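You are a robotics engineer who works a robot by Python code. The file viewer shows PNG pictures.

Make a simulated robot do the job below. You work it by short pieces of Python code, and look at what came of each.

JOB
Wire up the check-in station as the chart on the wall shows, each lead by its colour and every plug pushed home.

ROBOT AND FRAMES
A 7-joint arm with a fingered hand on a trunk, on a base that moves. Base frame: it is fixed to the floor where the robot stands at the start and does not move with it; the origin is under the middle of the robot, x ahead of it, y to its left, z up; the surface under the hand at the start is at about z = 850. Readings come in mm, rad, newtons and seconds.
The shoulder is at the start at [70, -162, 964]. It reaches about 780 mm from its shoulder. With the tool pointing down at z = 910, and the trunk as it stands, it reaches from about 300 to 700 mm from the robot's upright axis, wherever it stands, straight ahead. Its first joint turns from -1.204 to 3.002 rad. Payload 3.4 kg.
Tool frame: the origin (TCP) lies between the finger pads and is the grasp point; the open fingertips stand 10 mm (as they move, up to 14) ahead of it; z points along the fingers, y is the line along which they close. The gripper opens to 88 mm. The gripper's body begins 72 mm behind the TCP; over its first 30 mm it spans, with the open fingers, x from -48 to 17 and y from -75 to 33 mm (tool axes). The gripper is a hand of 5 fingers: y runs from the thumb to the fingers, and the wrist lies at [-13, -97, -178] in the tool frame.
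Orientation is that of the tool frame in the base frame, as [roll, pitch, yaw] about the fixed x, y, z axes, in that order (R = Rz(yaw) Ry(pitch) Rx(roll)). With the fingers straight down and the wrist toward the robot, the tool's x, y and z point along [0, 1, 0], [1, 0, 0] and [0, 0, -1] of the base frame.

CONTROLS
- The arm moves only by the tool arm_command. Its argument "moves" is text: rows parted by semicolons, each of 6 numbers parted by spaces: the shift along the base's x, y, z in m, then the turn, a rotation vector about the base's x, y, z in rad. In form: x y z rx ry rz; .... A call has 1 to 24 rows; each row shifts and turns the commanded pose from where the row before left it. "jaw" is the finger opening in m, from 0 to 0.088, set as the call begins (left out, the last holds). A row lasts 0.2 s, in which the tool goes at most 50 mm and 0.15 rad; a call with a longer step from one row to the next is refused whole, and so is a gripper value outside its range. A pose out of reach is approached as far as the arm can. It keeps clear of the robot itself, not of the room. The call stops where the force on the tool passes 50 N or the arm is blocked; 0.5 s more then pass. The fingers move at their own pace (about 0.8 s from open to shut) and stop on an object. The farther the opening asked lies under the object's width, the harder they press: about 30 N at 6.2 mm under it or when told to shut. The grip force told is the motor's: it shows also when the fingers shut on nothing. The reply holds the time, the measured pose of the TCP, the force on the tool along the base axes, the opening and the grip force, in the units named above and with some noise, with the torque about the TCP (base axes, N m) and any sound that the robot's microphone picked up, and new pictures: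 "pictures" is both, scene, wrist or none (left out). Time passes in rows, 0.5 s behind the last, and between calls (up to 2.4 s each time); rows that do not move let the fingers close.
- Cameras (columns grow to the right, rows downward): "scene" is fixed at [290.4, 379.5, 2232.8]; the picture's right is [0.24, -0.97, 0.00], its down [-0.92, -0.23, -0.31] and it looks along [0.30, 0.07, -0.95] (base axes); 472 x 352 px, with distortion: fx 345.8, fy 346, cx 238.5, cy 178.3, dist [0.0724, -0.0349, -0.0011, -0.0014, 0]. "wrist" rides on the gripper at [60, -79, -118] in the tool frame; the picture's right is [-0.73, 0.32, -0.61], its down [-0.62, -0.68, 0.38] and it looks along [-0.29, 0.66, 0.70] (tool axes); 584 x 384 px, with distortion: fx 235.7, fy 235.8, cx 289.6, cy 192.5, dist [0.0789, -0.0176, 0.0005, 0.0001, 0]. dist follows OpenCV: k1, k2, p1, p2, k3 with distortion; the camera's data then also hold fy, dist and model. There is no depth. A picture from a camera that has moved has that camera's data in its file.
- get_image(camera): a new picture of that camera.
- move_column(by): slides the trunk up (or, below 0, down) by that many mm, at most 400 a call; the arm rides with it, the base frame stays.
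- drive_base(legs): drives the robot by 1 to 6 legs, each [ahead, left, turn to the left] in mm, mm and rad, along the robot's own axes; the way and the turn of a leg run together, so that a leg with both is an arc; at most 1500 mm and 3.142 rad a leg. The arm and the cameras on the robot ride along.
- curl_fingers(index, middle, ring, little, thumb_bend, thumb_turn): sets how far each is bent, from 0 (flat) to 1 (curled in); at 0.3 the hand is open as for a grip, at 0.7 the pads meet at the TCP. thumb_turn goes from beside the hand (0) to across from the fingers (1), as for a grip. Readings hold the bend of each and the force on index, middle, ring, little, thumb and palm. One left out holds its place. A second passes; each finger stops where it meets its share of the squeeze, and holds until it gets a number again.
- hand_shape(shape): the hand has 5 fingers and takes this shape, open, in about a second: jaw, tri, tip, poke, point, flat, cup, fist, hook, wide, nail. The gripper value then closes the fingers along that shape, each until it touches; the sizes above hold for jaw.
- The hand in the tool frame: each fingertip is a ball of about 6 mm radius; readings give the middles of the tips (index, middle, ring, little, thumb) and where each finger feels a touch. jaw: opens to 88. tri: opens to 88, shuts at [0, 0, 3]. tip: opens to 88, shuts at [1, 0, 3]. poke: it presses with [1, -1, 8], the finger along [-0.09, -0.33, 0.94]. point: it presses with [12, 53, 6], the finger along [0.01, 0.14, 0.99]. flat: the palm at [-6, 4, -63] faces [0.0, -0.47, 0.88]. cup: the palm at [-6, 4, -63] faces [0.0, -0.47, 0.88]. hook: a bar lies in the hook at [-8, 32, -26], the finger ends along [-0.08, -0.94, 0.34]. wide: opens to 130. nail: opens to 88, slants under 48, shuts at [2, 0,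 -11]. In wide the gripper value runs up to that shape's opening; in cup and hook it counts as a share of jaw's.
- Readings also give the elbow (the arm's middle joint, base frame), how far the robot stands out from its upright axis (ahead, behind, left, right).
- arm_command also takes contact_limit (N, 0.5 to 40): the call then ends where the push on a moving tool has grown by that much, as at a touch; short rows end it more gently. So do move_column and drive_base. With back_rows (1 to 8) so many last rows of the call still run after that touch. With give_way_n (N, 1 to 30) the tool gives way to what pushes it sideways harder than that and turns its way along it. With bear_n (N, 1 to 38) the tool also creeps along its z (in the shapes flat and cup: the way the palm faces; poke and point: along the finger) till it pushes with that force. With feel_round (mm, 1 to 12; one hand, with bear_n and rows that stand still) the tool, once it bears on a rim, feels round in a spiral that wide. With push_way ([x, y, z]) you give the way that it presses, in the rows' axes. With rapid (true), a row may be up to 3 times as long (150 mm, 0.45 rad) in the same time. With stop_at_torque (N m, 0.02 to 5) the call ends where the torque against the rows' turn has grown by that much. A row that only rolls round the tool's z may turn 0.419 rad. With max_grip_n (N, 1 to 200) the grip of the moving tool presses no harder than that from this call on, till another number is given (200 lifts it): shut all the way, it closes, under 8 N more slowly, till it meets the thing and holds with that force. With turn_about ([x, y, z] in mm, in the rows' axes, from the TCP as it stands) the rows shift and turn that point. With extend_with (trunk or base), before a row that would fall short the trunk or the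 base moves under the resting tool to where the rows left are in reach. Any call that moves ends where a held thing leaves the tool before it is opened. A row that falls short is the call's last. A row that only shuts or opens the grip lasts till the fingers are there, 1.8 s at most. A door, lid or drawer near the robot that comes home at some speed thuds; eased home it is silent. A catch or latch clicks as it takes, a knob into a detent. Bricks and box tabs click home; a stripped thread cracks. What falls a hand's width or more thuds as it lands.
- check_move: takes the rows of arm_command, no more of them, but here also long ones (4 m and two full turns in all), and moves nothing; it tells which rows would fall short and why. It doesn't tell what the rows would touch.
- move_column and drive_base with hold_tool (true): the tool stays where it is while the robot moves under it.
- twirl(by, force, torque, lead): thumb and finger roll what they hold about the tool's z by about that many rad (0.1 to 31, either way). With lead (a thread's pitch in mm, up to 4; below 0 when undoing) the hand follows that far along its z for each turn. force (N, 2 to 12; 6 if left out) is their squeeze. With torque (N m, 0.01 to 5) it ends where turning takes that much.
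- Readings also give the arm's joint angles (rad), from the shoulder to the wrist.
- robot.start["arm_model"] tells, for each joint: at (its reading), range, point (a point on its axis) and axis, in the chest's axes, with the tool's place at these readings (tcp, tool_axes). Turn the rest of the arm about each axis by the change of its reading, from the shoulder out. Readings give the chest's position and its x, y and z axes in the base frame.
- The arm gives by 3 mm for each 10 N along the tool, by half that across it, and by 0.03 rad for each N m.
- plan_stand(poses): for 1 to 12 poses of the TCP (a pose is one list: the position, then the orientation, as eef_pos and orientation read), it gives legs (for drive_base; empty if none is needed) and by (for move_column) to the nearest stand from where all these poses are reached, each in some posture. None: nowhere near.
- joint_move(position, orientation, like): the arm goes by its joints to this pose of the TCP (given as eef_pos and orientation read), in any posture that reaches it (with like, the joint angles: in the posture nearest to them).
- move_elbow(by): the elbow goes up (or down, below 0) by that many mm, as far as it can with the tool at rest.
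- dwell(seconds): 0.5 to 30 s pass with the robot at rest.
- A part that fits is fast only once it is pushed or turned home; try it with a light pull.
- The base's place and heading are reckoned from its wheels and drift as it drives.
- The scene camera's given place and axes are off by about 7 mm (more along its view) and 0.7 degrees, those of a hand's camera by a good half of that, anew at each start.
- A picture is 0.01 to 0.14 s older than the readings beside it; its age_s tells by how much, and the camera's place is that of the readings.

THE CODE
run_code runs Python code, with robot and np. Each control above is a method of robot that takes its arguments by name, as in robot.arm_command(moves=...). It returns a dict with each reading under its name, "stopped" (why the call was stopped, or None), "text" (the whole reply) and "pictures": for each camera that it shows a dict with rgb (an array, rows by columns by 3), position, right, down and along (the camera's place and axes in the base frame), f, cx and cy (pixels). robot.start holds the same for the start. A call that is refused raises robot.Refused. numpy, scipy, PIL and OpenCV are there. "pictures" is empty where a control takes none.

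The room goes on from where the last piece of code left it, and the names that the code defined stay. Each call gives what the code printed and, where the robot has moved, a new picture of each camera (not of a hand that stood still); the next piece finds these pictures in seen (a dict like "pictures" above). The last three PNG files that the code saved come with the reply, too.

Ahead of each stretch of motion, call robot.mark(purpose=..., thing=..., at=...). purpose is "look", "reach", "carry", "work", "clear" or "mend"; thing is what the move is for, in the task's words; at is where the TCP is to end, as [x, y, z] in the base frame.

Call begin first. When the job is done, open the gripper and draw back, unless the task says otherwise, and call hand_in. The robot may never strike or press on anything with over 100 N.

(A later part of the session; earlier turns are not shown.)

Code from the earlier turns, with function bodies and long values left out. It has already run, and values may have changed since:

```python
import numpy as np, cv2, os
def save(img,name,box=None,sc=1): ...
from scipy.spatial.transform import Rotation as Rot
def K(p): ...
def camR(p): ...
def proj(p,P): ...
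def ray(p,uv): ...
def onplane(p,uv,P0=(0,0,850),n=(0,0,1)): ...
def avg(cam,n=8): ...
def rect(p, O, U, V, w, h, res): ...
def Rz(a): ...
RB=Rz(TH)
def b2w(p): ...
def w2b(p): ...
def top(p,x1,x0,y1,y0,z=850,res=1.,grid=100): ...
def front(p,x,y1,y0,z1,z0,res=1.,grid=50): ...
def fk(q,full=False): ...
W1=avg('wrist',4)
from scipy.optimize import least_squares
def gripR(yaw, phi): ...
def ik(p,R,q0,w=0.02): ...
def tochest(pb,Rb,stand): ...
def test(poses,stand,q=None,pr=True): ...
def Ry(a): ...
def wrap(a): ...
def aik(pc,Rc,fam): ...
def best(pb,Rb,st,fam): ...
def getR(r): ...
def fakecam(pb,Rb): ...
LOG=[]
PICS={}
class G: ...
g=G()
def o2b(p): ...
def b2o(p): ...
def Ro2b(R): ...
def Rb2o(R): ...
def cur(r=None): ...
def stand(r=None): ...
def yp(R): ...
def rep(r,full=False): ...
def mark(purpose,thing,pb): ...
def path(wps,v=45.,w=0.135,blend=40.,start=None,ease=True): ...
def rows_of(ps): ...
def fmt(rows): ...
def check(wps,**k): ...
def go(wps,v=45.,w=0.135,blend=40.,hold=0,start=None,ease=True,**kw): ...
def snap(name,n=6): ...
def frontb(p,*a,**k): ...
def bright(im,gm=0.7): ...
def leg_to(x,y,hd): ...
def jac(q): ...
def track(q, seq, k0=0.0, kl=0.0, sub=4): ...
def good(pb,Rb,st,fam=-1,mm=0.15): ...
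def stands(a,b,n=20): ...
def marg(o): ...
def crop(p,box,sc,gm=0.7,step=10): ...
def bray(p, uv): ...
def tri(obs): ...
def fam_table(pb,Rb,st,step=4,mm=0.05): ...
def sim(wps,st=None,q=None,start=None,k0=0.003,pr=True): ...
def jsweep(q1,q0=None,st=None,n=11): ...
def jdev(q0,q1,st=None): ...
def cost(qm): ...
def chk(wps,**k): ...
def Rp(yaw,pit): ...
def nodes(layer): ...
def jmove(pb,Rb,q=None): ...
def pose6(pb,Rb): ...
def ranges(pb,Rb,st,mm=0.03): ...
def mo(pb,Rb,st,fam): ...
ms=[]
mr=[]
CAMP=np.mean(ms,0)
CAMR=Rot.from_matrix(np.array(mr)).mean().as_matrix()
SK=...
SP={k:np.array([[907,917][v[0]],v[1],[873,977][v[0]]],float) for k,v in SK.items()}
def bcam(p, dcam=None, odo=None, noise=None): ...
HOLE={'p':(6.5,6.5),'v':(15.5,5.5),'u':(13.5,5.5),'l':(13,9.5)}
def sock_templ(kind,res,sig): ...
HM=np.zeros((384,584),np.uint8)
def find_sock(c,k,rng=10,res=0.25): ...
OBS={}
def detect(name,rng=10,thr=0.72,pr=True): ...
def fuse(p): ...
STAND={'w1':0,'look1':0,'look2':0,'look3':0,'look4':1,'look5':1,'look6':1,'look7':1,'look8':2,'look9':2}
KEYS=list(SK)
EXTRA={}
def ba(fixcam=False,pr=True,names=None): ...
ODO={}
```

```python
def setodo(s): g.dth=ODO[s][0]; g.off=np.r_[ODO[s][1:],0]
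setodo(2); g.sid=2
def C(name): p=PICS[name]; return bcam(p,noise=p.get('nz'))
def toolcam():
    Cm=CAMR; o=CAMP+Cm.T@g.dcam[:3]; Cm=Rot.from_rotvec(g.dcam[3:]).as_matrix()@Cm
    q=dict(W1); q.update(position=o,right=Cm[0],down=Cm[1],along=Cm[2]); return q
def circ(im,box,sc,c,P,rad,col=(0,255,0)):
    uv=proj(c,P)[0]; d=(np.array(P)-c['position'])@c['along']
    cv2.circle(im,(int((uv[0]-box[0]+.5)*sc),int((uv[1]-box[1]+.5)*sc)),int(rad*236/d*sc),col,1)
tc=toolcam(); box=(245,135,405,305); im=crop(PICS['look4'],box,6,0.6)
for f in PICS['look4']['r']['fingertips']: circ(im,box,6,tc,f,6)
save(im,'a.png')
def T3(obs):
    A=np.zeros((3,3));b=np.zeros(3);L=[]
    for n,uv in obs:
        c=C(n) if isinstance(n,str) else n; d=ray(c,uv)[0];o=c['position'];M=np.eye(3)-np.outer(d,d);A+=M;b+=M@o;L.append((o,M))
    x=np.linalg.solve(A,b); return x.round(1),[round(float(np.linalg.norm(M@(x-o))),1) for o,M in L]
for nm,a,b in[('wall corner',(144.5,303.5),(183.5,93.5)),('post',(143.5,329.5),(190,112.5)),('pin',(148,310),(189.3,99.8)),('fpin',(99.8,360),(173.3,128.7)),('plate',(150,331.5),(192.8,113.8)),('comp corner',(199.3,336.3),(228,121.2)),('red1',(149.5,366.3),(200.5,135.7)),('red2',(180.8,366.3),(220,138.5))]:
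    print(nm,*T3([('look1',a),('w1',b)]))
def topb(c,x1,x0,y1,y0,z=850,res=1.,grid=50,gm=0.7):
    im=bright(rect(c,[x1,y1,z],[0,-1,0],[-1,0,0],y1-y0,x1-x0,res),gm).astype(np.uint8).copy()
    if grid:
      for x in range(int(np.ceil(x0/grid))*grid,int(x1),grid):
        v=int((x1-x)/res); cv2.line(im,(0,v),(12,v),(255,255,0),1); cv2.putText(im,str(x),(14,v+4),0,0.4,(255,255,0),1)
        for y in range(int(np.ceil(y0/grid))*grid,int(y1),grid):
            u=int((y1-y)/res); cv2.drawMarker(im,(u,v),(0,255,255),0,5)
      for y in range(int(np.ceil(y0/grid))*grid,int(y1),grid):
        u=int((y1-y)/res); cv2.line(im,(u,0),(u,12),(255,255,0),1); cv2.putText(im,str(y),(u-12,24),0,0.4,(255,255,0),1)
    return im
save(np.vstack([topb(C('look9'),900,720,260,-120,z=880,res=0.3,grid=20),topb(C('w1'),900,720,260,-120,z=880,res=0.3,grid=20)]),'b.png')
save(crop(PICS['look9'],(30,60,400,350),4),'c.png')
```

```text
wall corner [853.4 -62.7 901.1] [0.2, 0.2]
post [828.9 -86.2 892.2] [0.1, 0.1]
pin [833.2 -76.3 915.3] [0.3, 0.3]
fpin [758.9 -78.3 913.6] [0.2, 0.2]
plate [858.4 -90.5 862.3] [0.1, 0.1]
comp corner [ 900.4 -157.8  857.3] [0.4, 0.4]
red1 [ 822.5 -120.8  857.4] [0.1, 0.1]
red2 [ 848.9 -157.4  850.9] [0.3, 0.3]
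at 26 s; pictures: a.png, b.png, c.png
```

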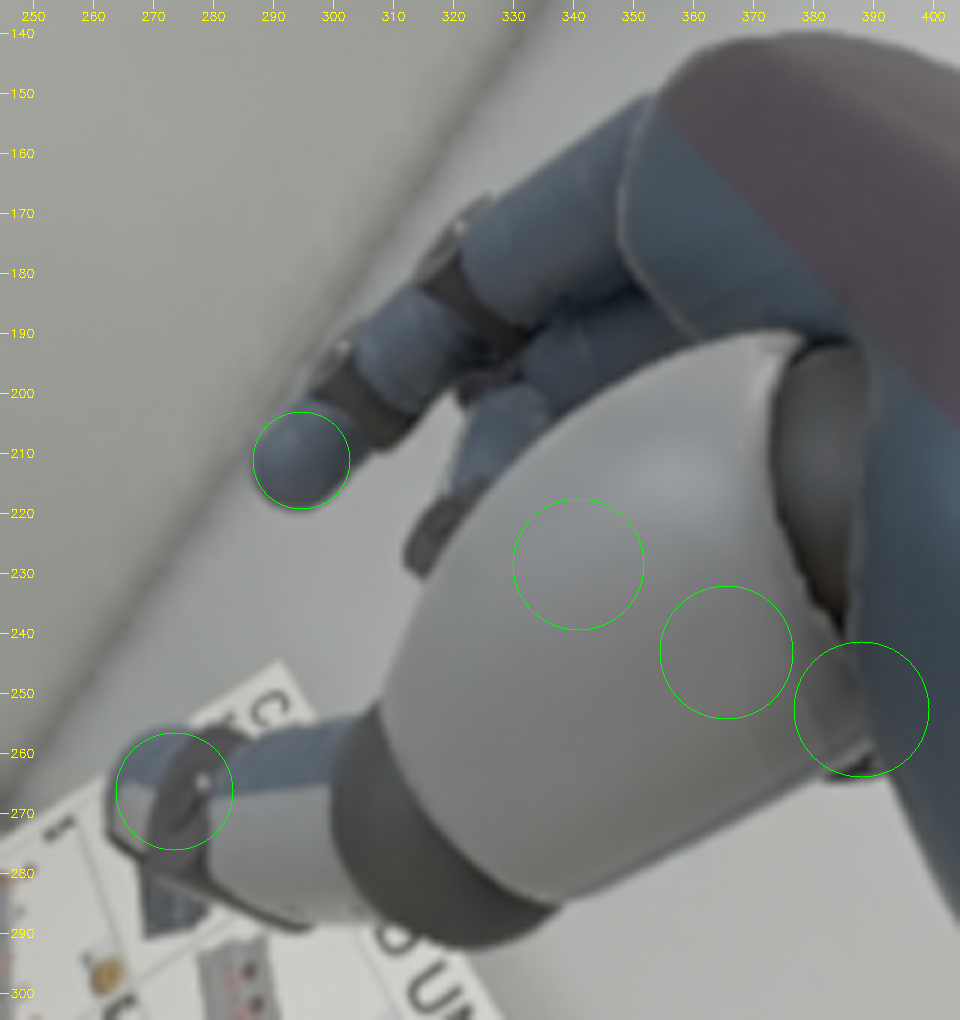

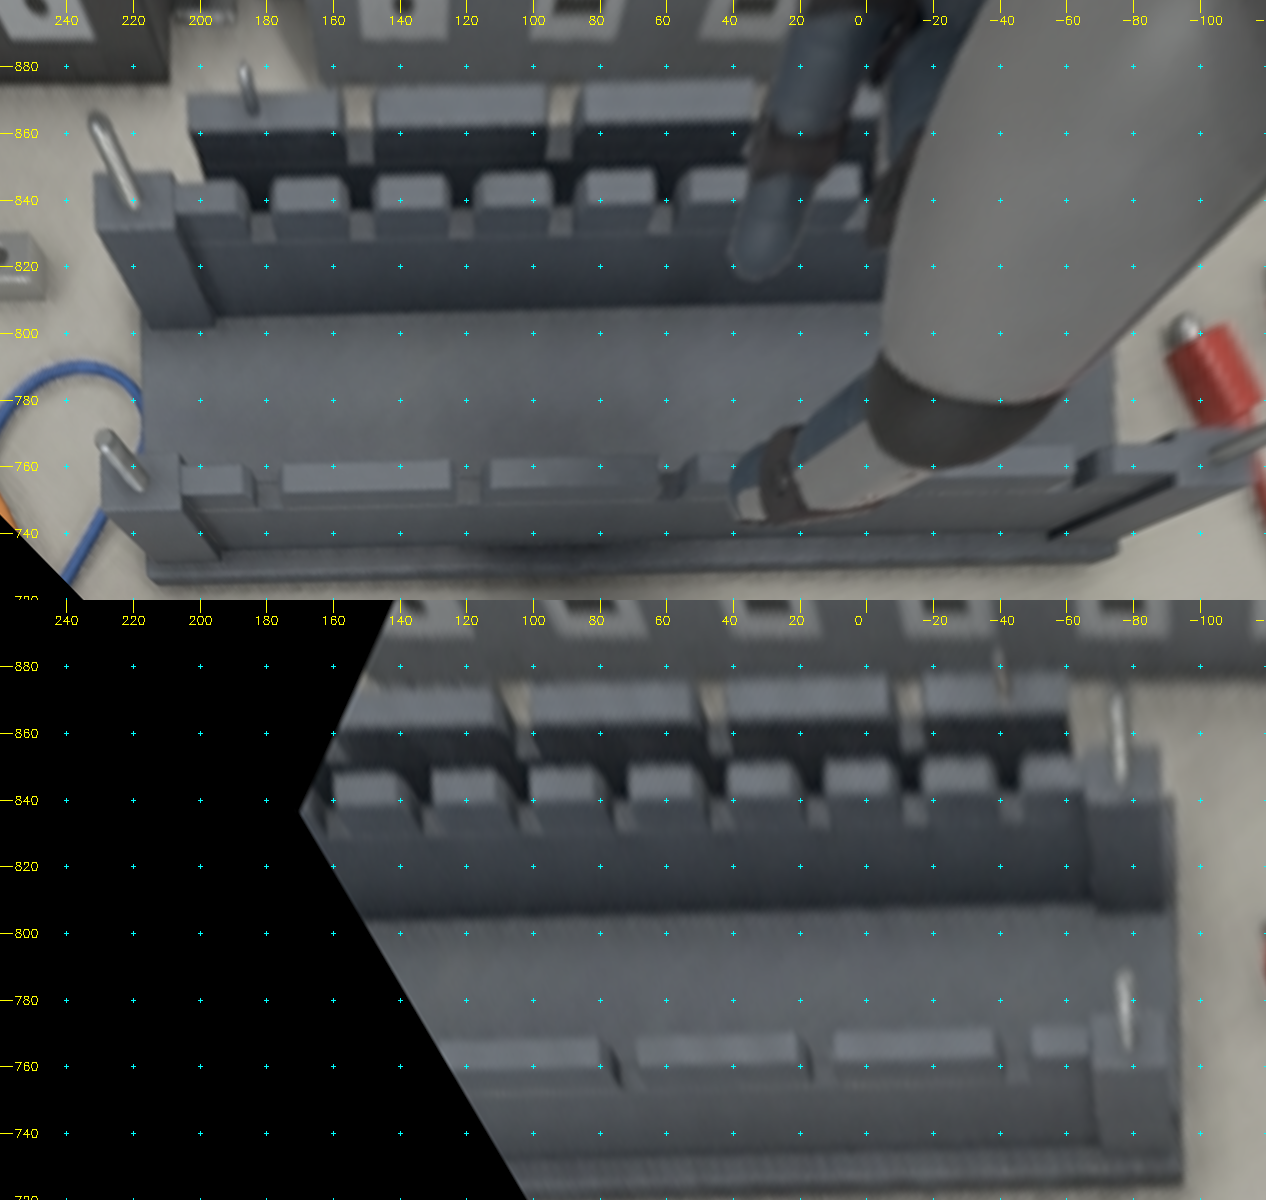

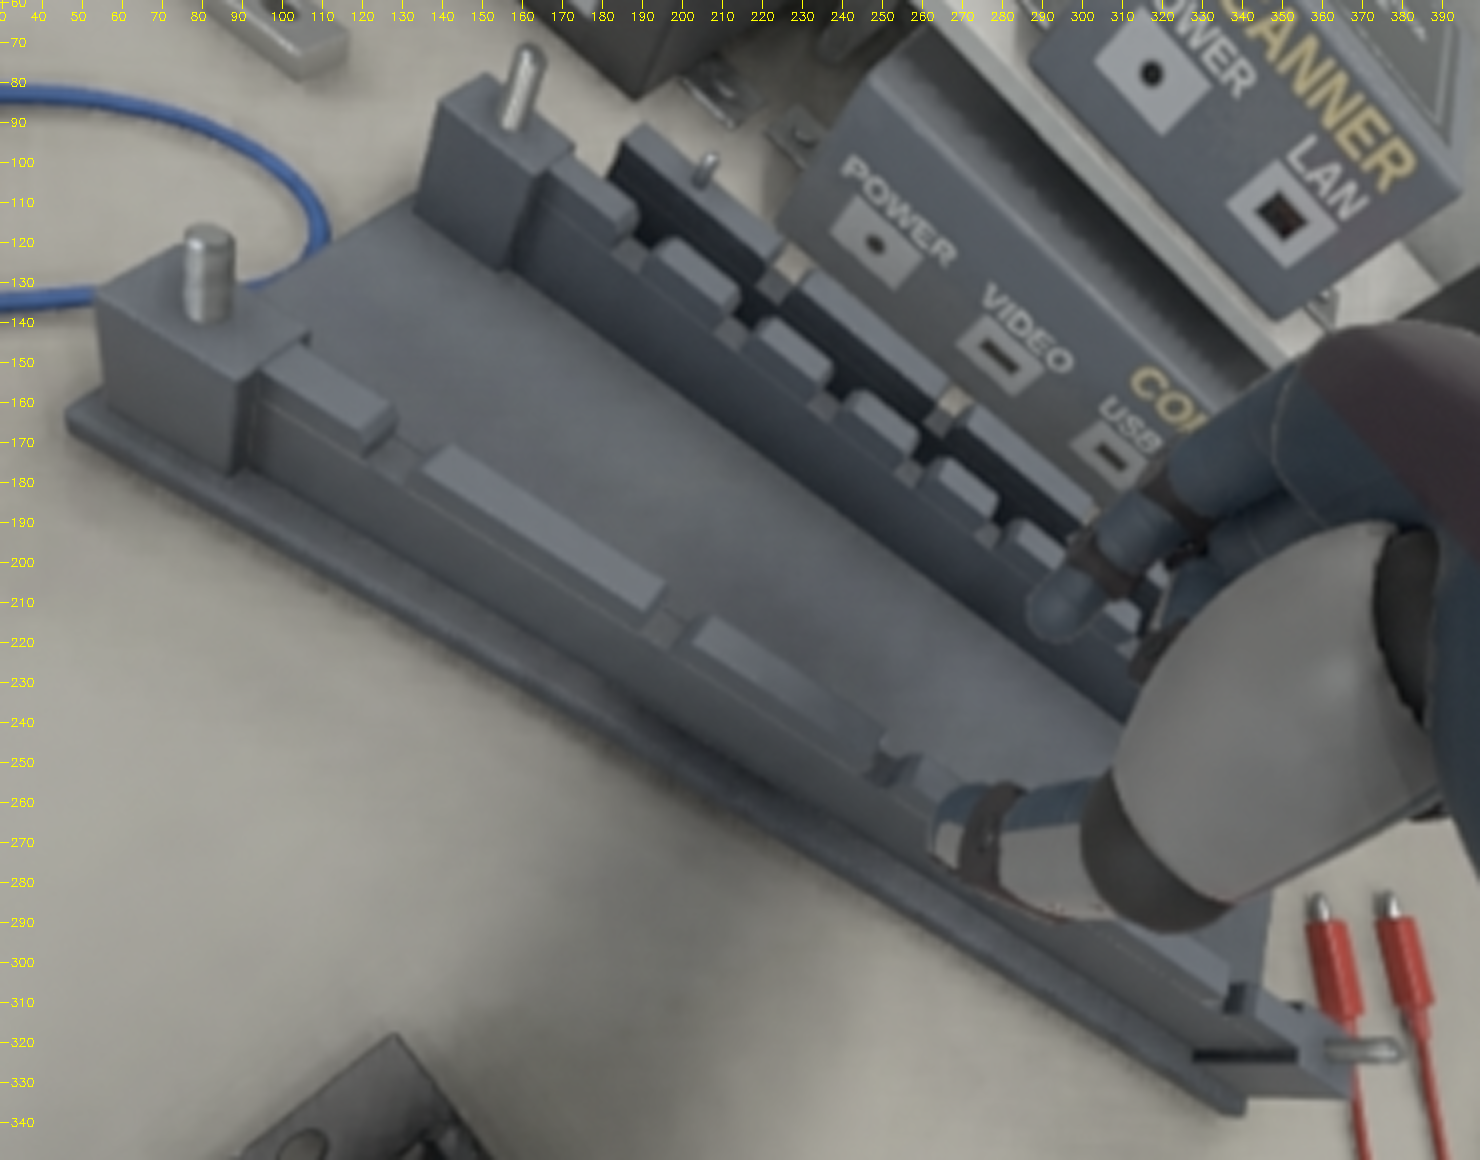

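```python
for nm,uv,x in[('idx DIP',(305,201),2),('idx PIP',(323,184),4.5),('idx MCP',(362,165),9),('mid DIP',(320,226),-8),('mid PIP',(328,197),-7.5),('mid DIP edge',(312,228),-8),('thumb IP',(318,272),-1)]:
    print(nm,onplane(tc,uv,(x,0,0),(1,0,0))[0].round(1))
ims=[]
for z in(890,896):
    ims.append(np.hstack([topb(C(n),870,730,150,0,z=z,res=0.3,grid=20) for n in('look9','w1','look1')]))
save(np.vstack(ims),'b.png')
```

```text
idx DIP [ 2.  25.4 -8.5]
idx PIP [  4.5  29.2 -27.6]
idx MCP [  9.   17.  -63.7]
mid DIP [ -8.    5.9 -20.2]
mid PIP [ -7.5  31.6 -20.1]
mid DIP edge [ -8.    7.2 -12.3]
thumb IP [ -1.  -32.8 -38.6]
at 26 s; pictures: b.png
```

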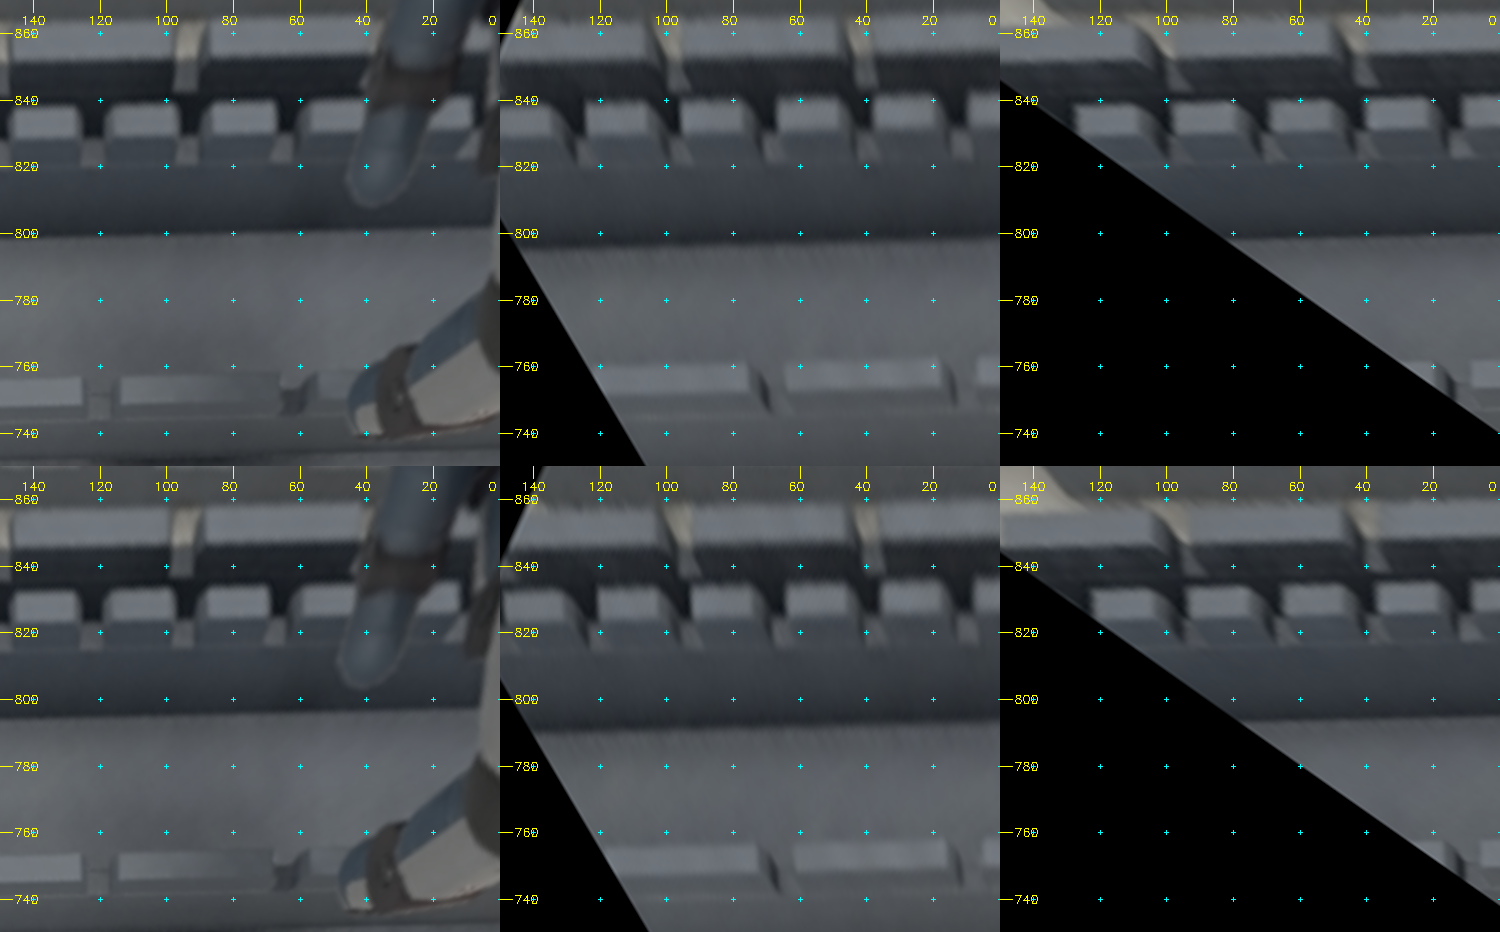

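```python
print(T3([('w1',(109.5,156.5)),('look9',(284,373.5))]))
print('frame front corners',onplane(C('look9'),[(46,167),(339,338)],(0,0,851)).round(1),onplane(C('w1'),[(169.7,159)],(0,0,851)).round(1))
print('black corner',onplane(C('look9'),[(128.5,318.5)],(0,0,853)).round(1))
save(np.vstack([topb(C('w1'),780,600,150,-220,z=z,res=0.4,grid=20) for z in(850,868)]),'b.png')
```

```text
(array([688.1, -26.4, 869. ]), [2.6, 2.6])
frame front corners [[ 734.6  224.6  851. ]
 [ 744.6 -102.2  851. ]] [[744.2 -94.2 851. ]]
black corner [[673.5 110.6 853. ]]
at 26 s; pictures: b.png
```

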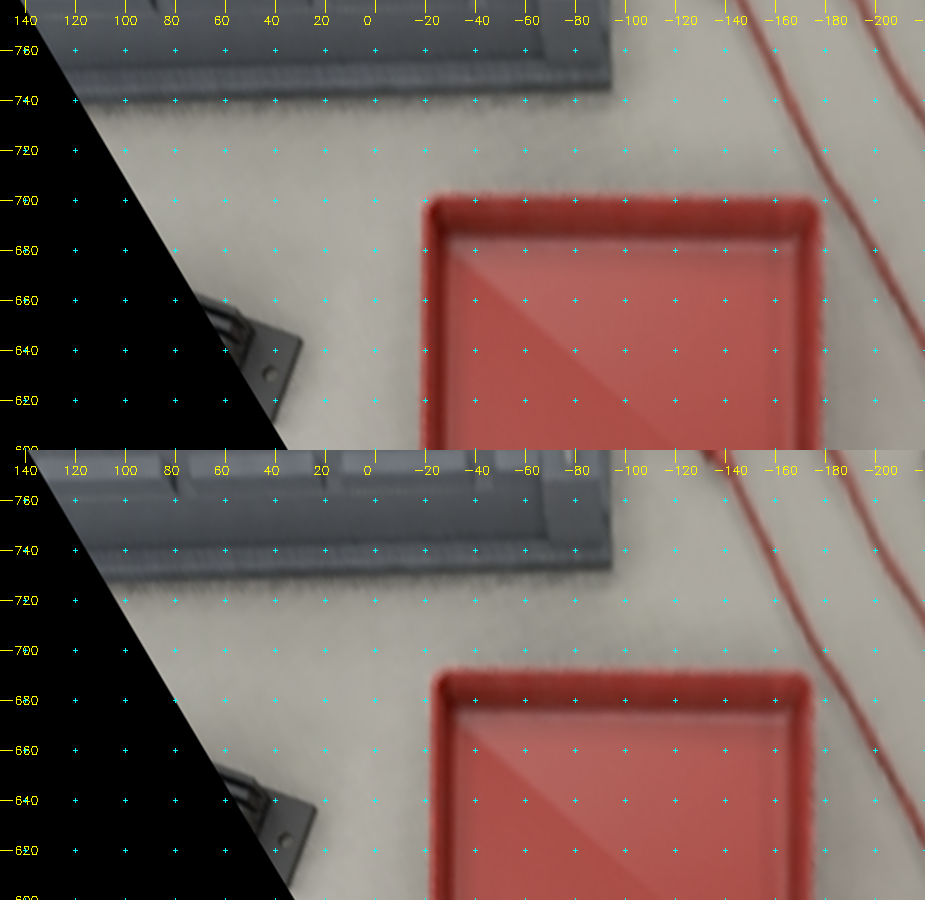

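```python
mark('reach','grey frame that blocks the computer sockets',[750,70,894])
r=go([([750,70,925],gripR(90,0)),([750,70,894],gripR(90,0))],v=25,blend=20)
r=rep(robot.arm_command(moves='0 0 0 0 0 0',jaw=0.0,max_grip_n=10)); print(r['finger forces'],r['fingertips'])
p=snap('f1'); STAND['f1']=2; save(bright(p['rgb'],0.8),'a.png',None,2)
```

```text
t 27.6 tcp [749.6  71.9 895.1] yaw/tilt/roll [90.1, -0.2, 0.4] F [-0.3 -0.1  0.3] w 31.0 gf 0.1 q [ 1.41  1.23 -2.2   1.66  0.43 -0.59  1.64] stop: None
     joints allow a turn about the tool's z of: [2.269, -0.524]
t 29.6 tcp [748.5  69.6 893.9] yaw/tilt/roll [90.0, -0.4, 0.2] F [-0.6 -1.6  0.1] w 2.7 gf 10.1 q [ 1.41  1.23 -2.2   1.67  0.43 -0.6   1.65] stop: None
     mean force: [0.05, -0.39, 0.08]
     touch: [[5.4, 3.8, 4.4], -, -, -, [0.4, -4.1, 2.1]]
     joints allow a turn about the tool's z of: [2.269, -0.524]
[9.2, 0.1, 0.0, 0.1, 10.0, 0.0] [[5.3, 7.1, 4.0], [-7.3, -2.9, -45.5], [-20.6, -6.4, -51.3], [-30.3, -6.0, -55.9], [0.9, -8.3, 2.0]]
at 30 s; pictures: scene, wrist, a.png
```

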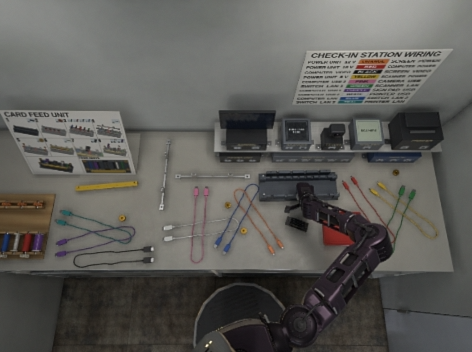

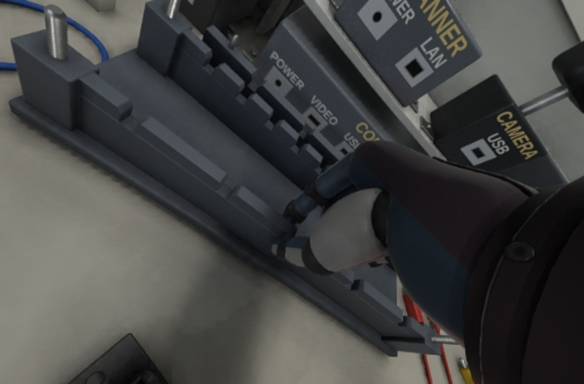

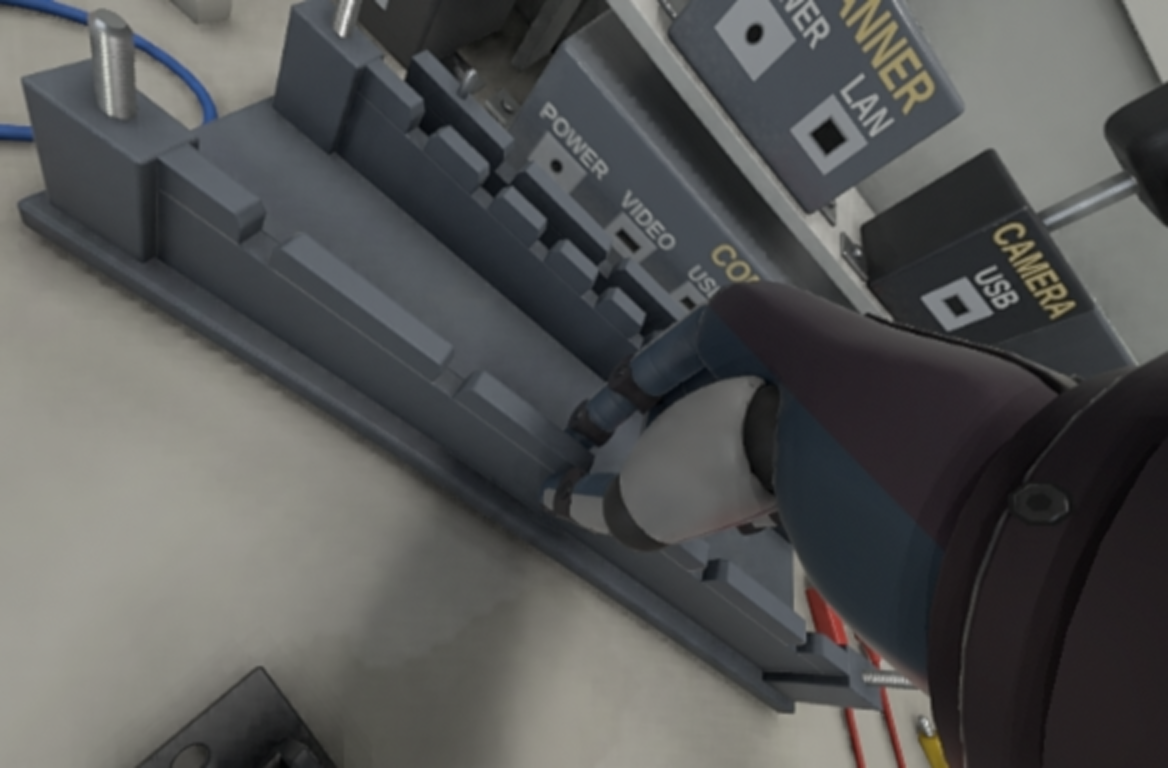

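```python
p0,R0_=cur()
mark('work','grey frame that blocks the computer sockets',p0+[-45,0,0])
r=go([(p0+[-45,0,0],R0_)],v=6,contact_limit=9,hold=2); print(r['finger forces'],r['fingertips'])
p=snap('f2'); STAND['f2']=2; save(bright(p['rgb'],0.8),'a.png',None,2)
```

```text
t 30.9 tcp [746.3  76.2 895. ] yaw/tilt/roll [90.2, -0.1, -0.1] F [ 5.3  1.8 -0.9] w 1.7 gf 9.9 q [ 1.4   1.24 -2.18  1.7   0.4  -0.61  1.66] stop: stopped in row 4: the force on the tool changed by as much as was asked; the commanded pose now lies on the row's line, as far along as the tool got
     touch: [[2.0, 6.8, 3.9], -, -, -, [0.8, 0.0, 1.4]]
     joints allow a turn about the tool's z of: [2.269, -0.524]
     stopped in row 4: the force on the tool changed by as much as was asked; the commanded pose now lies on the row's line, as far along as the tool got
[12.3, 0.0, 0.1, 0.0, 7.2, 0.1] [[1.6, 8.7, 4.7], [-8.6, -1.9, -49.4], [-20.7, -3.8, -55.1], [-30.6, -4.5, -59.0], [1.2, -6.5, 1.8]]
at 31 s; pictures: scene, wrist, a.png
```

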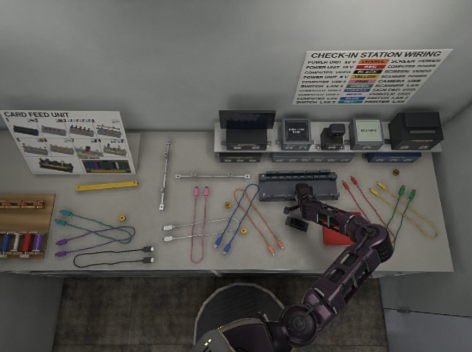

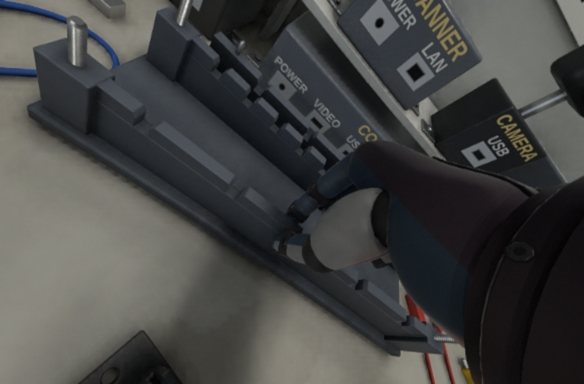

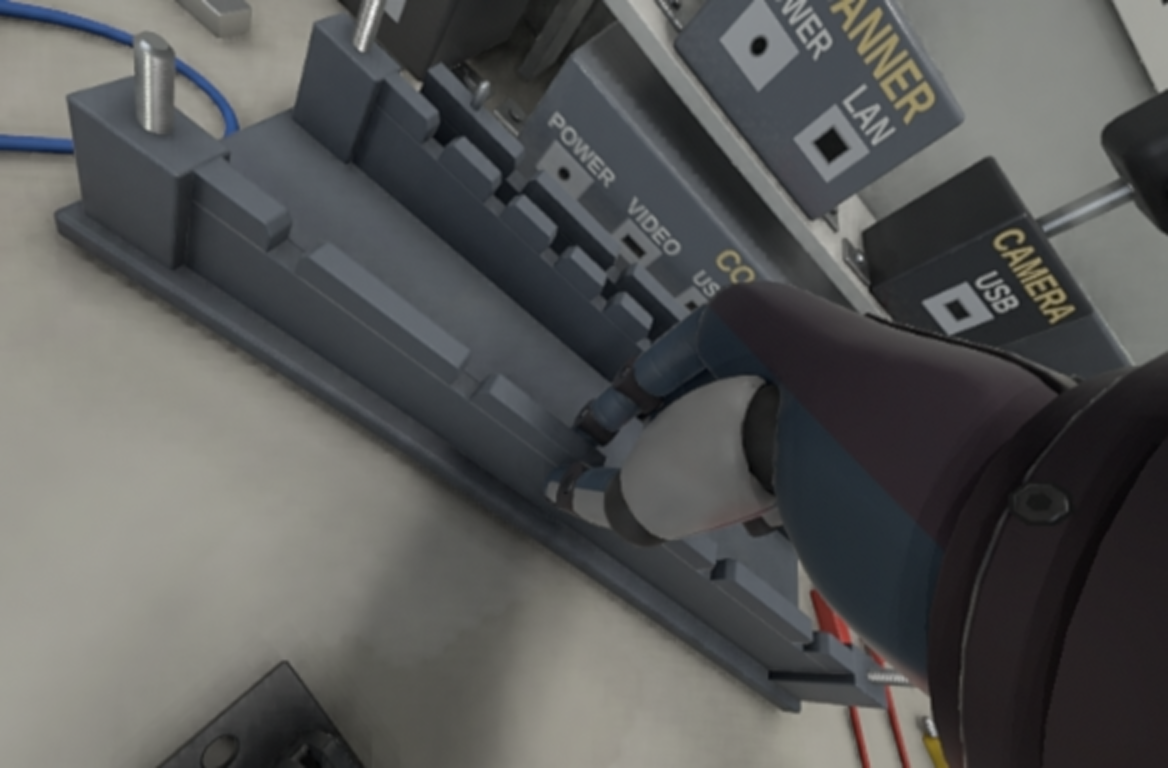

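```python
for k in('f1','f2'): fuse(PICS[k]); detect(k,5,0.93)
s=ba()
setodo(2)
save(np.vstack([topb(C(n),870,720,240,-110,z=899,res=0.25,grid=20) for n in('f1','f2')]),'b.png')
print(LOG[-1]['moment'],LOG[-1]['chest position'],LOG[-2]['chest position'],LOG[-1]['robot x, y, heading'],LOG[-2]['robot x, y, heading'])
for l in LOG[-3:]:
    st_=stand(l); p_,R_=fk(np.array(l['joint angles'])); print(Rz(np.radians(st_[2]))@p_+[st_[0],st_[1],st_[3]],cur(l)[0])
```

```text
f1  cPOW(-0.2,0.0|0.75) cVID(-0.5,0.0|0.76) scLAN(-0.2,0.2|0.97)
f2  cPOW(0.8,0.0|0.76) cVID(0.5,-0.2|0.76) scLAN(0.5,0.0|0.97)
rms 0.25 dcam [-0.93  0.38 -4.99] [ 0.08 -0.12 -0.29] sd [1.43 1.04 1.08] [0.15 0.11 0.07]
lay [904.4 920.5 875.7 971.3] [1.9 1.9 1.7 1.6] {'PU19': 355.6, 'PU12': 303.5, 'PU5': 251.7, 'cPOW': 139.1, 'cVID': 85.2, 'USB1': 31.4, 'USB2': -22.5, 'USB3': -76.4, 'cLAN': -130.2, 'LAN1': -273.6, 'LAN2': -329.3, 'LAN3': -385.2, 'sPOW': 321.0, 'sVID': 242.6, 'scPOW': 111.1, 'scLAN': 57.2, 'cam': -55.5, 'sign': -190.0, 'prUSB': -333.6, 'prLAN': -405.3}
odo {0: (0.05, [-0.0, -0.0]), 1: (-0.16, [0.5, 2.0]), 2: (-0.17, [0.6, 4.1])}
[0.02, -0.04, 0.0] [105.8, 319.2, 1294.2] [104.3, 316.3, 1294.3] [103.2, 323.0, 0.604] [103.3, 322.9, 0.603]
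[750.25845003  77.24455296 896.44607715] [749.50582568  71.68060578 895.1       ]
[749.91558201  77.01931807 897.04545607] [748.40771242  69.37970438 893.9       ]
[745.23658325  79.87380698 897.90996945] [746.17148672  76.03171871 895.        ]
at 31 s; pictures: b.png
```

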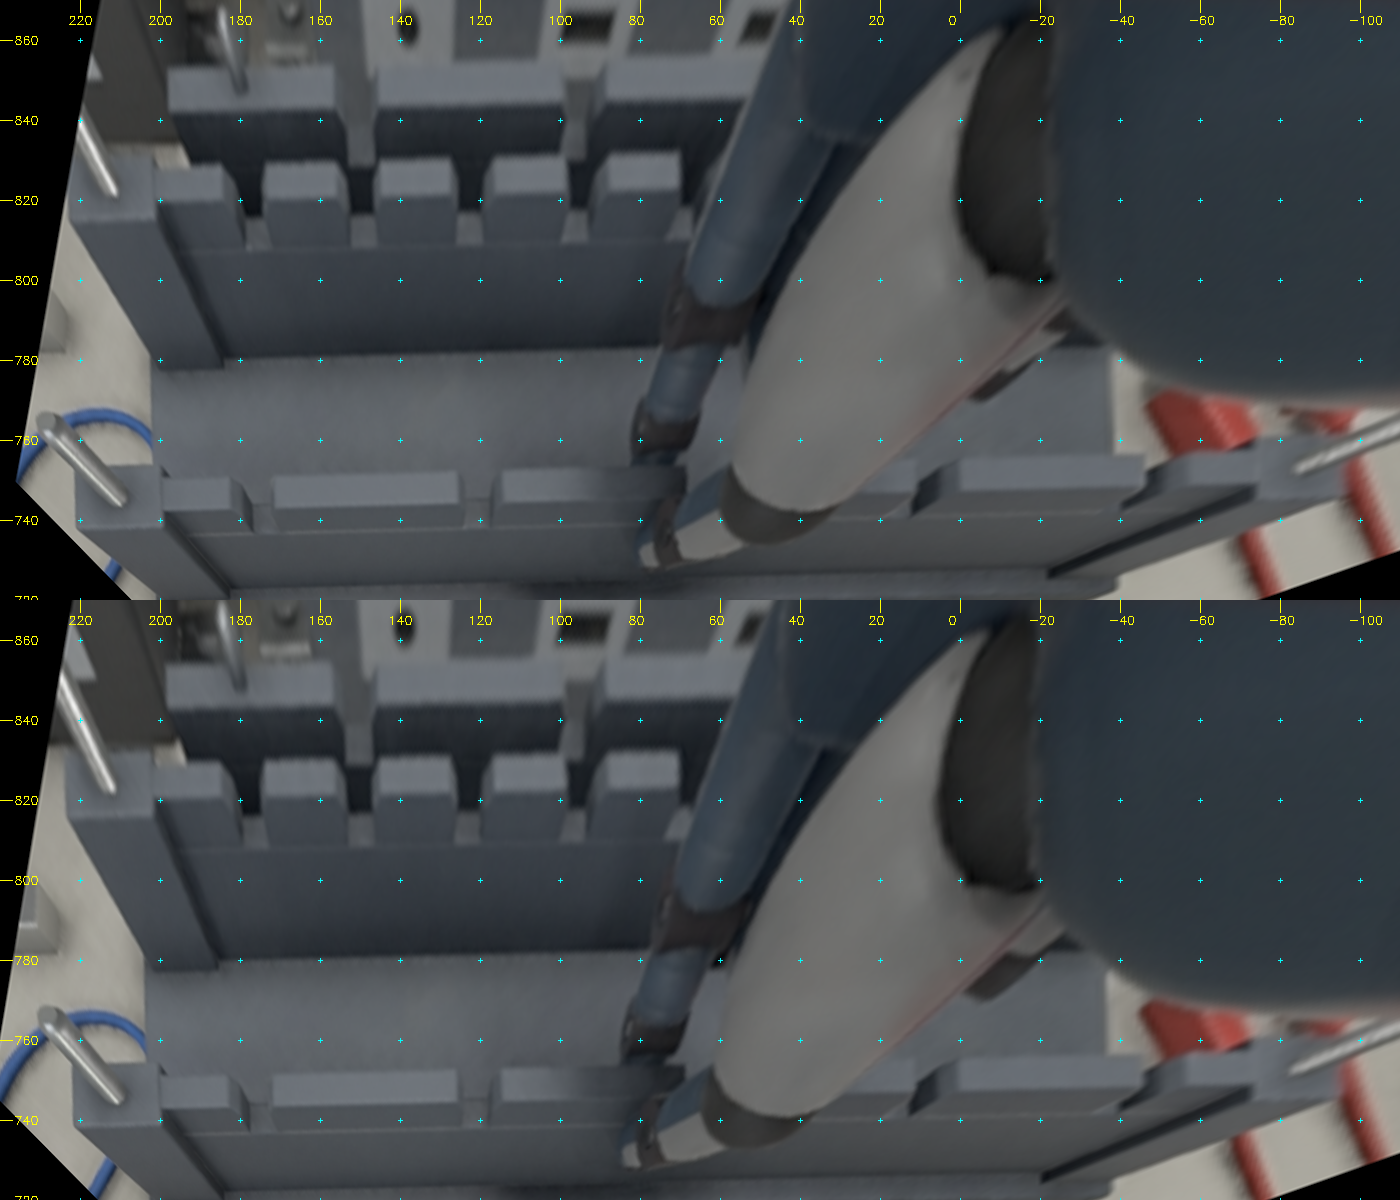

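```python
p1,R1=cur()
r=go([([p0[0]-45,p1[1]-2,p0[2]],R1)],v=5,contact_limit=15,hold=2,max_grip_n=25,jaw=0.0); print(r['finger forces'],r['fingertips'],r['chest position'])
p=snap('f3'); STAND['f3']=2; fuse(p); detect('f3',6,0.93)
save(np.vstack([topb(C(n),870,680,240,-110,z=899,res=0.3,grid=20) for n in('f1','f3')]),'b.png')
```

```text
t 33.5 tcp [706.6  71.1 894.4] yaw/tilt/roll [90.3, -0.1, -0.5] F [13.5  0.6  0.1] w 2.3 gf 24.4 q [ 1.25  1.34 -2.06  1.84  0.26 -0.69  1.72] stop: None
     mean force: [13.88, 4.4, 0.21]
     touch: [[0.0, 15.2, 5.5], -, -, -, [1.2, 6.1, -1.7]]
     joints allow a turn about the tool's z of: [2.443, -0.524]
[25.1, 0.0, 0.0, 0.0, 10.7, 0.1] [[0.3, 16.9, 4.8], [-6.7, -1.9, -49.2], [-21.1, -2.8, -55.2], [-30.6, -4.5, -59.0], [0.9, 2.6, -1.4]] [107.7, 317.8, 1296.9]
f3  cPOW(-0.2,0.2|0.97) cVID(-0.2,0.0|0.95) scLAN(-0.5,0.2|0.96) cam(-0.5,0.0|0.98)
at 34 s; pictures: scene, wrist, b.png
```

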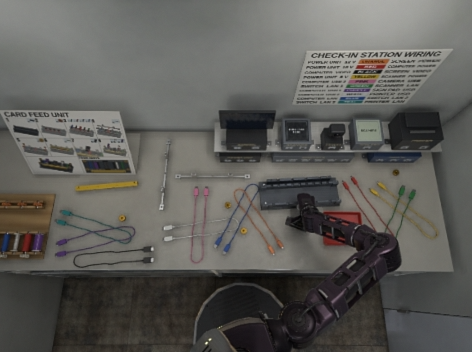

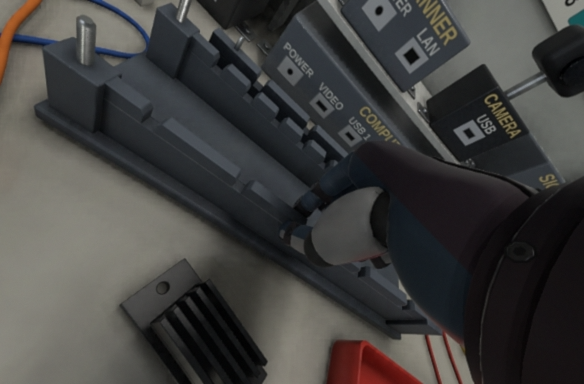

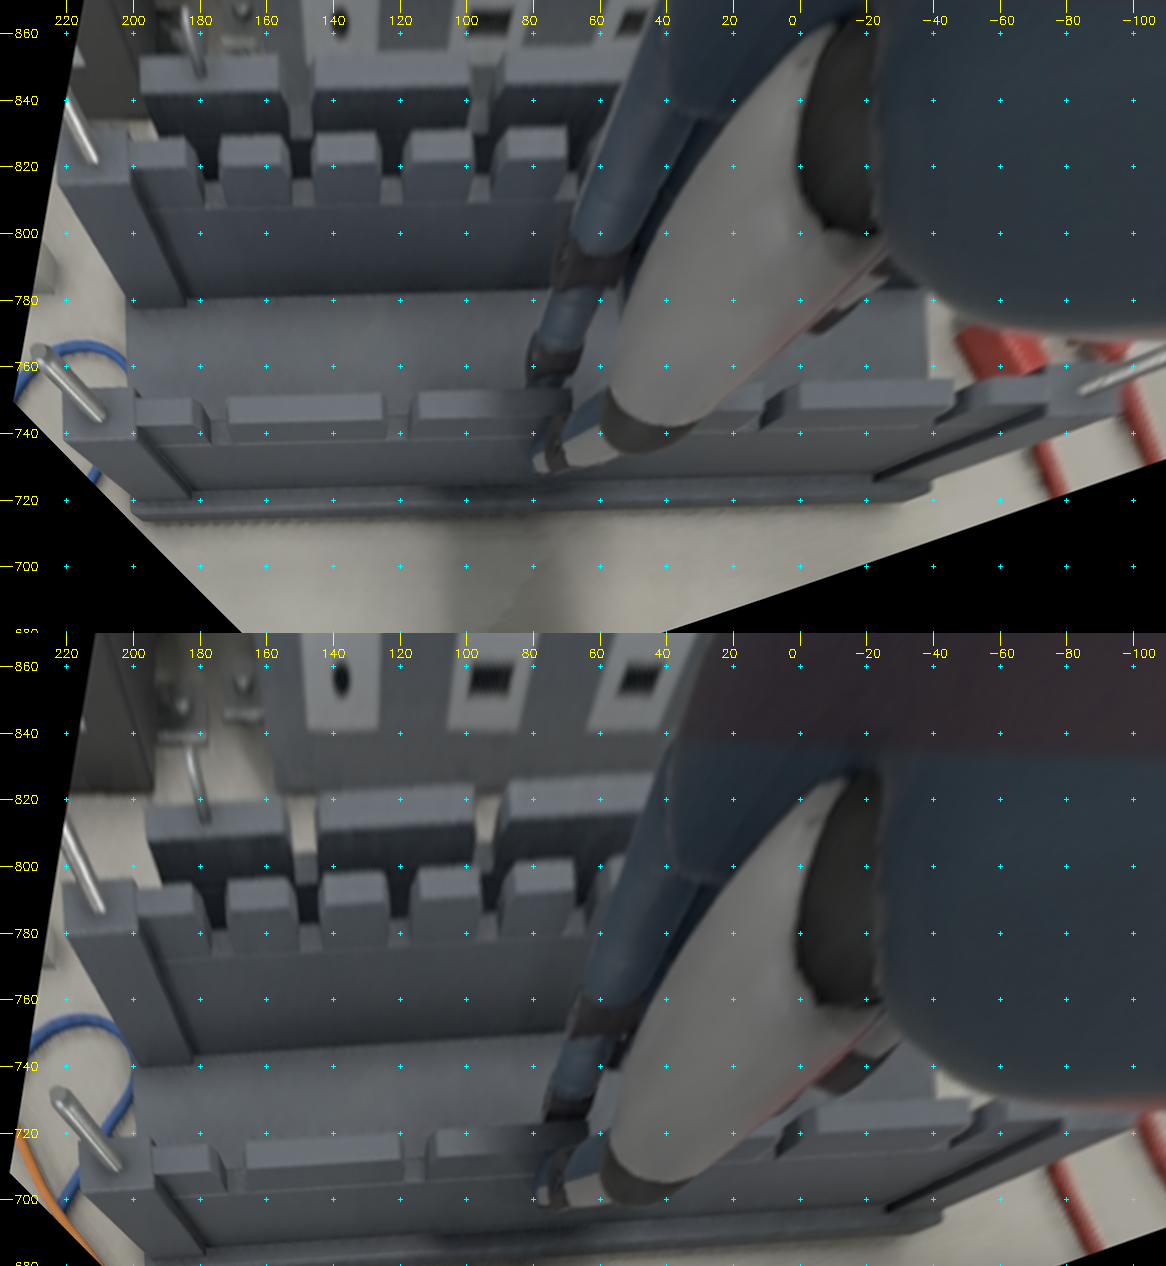

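```python
p1,R1=cur()
mark('work','grey frame that blocks the computer sockets',p1+[-14,4,0])
r=go([(p1+[-14,4,0],R1)],v=5,contact_limit=12,hold=1); print(r['finger forces'],r['fingertips'],r['chest position'])
p=snap('f4'); STAND['f4']=2; fuse(p); detect('f4',6,0.93)
save(np.vstack([topb(C(n),870,680,240,-110,z=899,res=0.3,grid=20) for n in('f1','f4')]),'b.png')
```

```text
t 35.0 tcp [694.3  71.8 894.9] yaw/tilt/roll [90.0, -0.2, -0.7] F [14.5 -3.   0.6] w 3.6 gf 25.0 q [ 1.23  1.36 -2.05  1.9   0.22 -0.74  1.75] stop: None
     touch: [[-0.3, 14.1, 5.1], -, -, -, [0.6, 6.3, -1.2]]
     joints allow a turn about the tool's z of: [2.094, -0.698]
[25.3, 0.0, 0.1, 0.0, 11.0, 0.1] [[-0.2, 16.5, 4.9], [-6.7, -1.9, -49.2], [-21.1, -2.8, -55.2], [-30.6, -4.5, -59.0], [-0.3, 2.6, -0.7]] [106.9, 315.4, 1296.4]
f4  cPOW(-0.8,0.2|0.97) cVID(-1.0,0.0|0.95) USB1(-1.2,0.0|0.96) scLAN(-1.0,0.5|0.96) cam(-1.5,0.5|0.98)
at 35 s; pictures: scene, wrist, b.png
```

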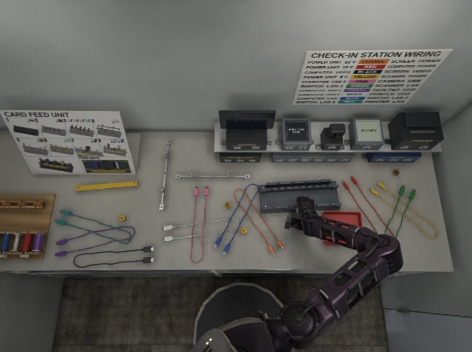

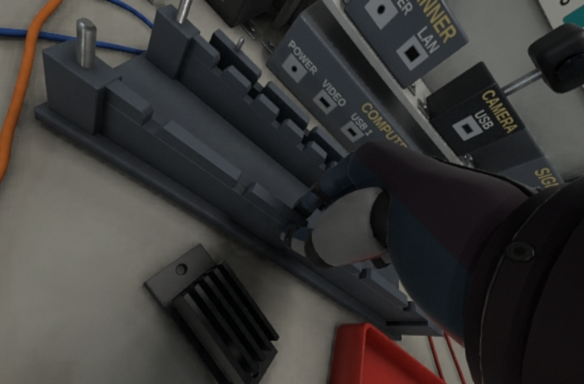

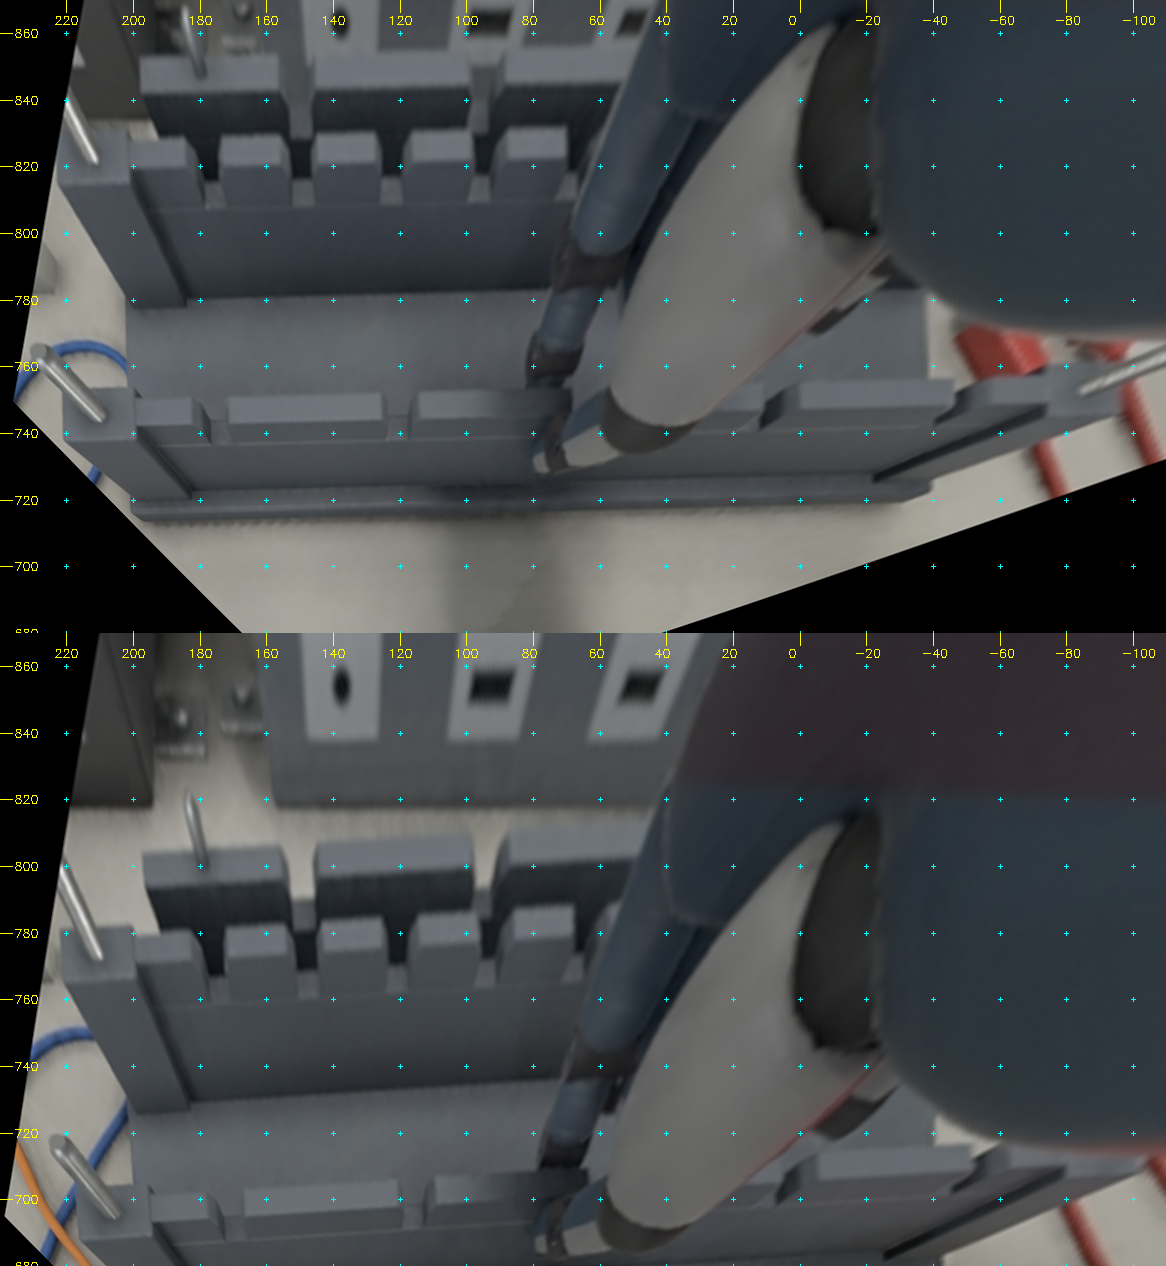

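```python
p1,R1=cur()
mark('clear','grey frame that blocks the computer sockets',p1+[8,0,55])
rows=rows_of(path([(p1+[8,0,0],R1)],v=4,ease=False))+[np.zeros(6)]
rows+=rows_of(path([(p1+[8,0,60],R1)],v=25,start=(p1+[8,0,0],R1)))
r=rep(robot.arm_command(moves=fmt(rows),jaw=0.032)); print(r['fingertips'])
p=snap('f5'); STAND['f5']=2; fuse(p); detect('f5',6,0.93)
s=ba(); setodo(2)
ims=[]
for z in(856,863):
    ims.append(np.hstack([topb(C(n),870,770,-100,-200,z=z,res=0.25,grid=20) for n in('w1','look1','look9','f5')]))
save(np.vstack(ims),'b.png')
```

```text
t 36.9 tcp [694.6  72.9 952.5] yaw/tilt/roll [90.1, -0.1, -0.1] F [ 0.3  0.2 -0.4] w 31.1 gf 0.0 q [ 1.36  1.47 -1.99  2.02  0.47 -0.81  1.48] stop: None
     joints allow a turn about the tool's z of: [2.094, -0.349]
[[0.6, 21.6, 3.8], [-6.9, -3.0, -41.1], [-21.0, -6.3, -45.6], [-29.8, -6.5, -51.7], [0.1, -22.2, 1.6]]
f5  PU5(1.0,0.2|0.99) cPOW(1.0,0.2|0.98) cVID(0.8,0.2|0.97) USB1(1.0,0.2|0.97) scPOW(0.8,0.2|0.97) scLAN(0.8,0.2|0.97)
rms 0.28 dcam [-0.58  0.18 -4.8 ] [ 0.14 -0.12 -0.28] sd [1.16 1.02 1.04] [0.13 0.09 0.07]
lay [904.1 920.3 875.9 971.5] [1.8 1.7 1.6 1.5] {'PU19': 355.0, 'PU12': 303.0, 'PU5': 251.2, 'cPOW': 138.7, 'cVID': 84.9, 'USB1': 31.1, 'USB2': -22.7, 'USB3': -76.7, 'cLAN': -130.4, 'LAN1': -273.8, 'LAN2': -329.3, 'LAN3': -385.2, 'sPOW': 321.0, 'sVID': 242.1, 'scPOW': 110.7, 'scLAN': 56.9, 'cam': -55.7, 'sign': -190.2, 'prUSB': -333.6, 'prLAN': -405.3}
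odo {0: (0.06, [-0.0, 0.0]), 1: (-0.11, [0.7, 1.1]), 2: (-0.13, [0.8, 3.3])}
at 37 s; pictures: scene, wrist, b.png
```

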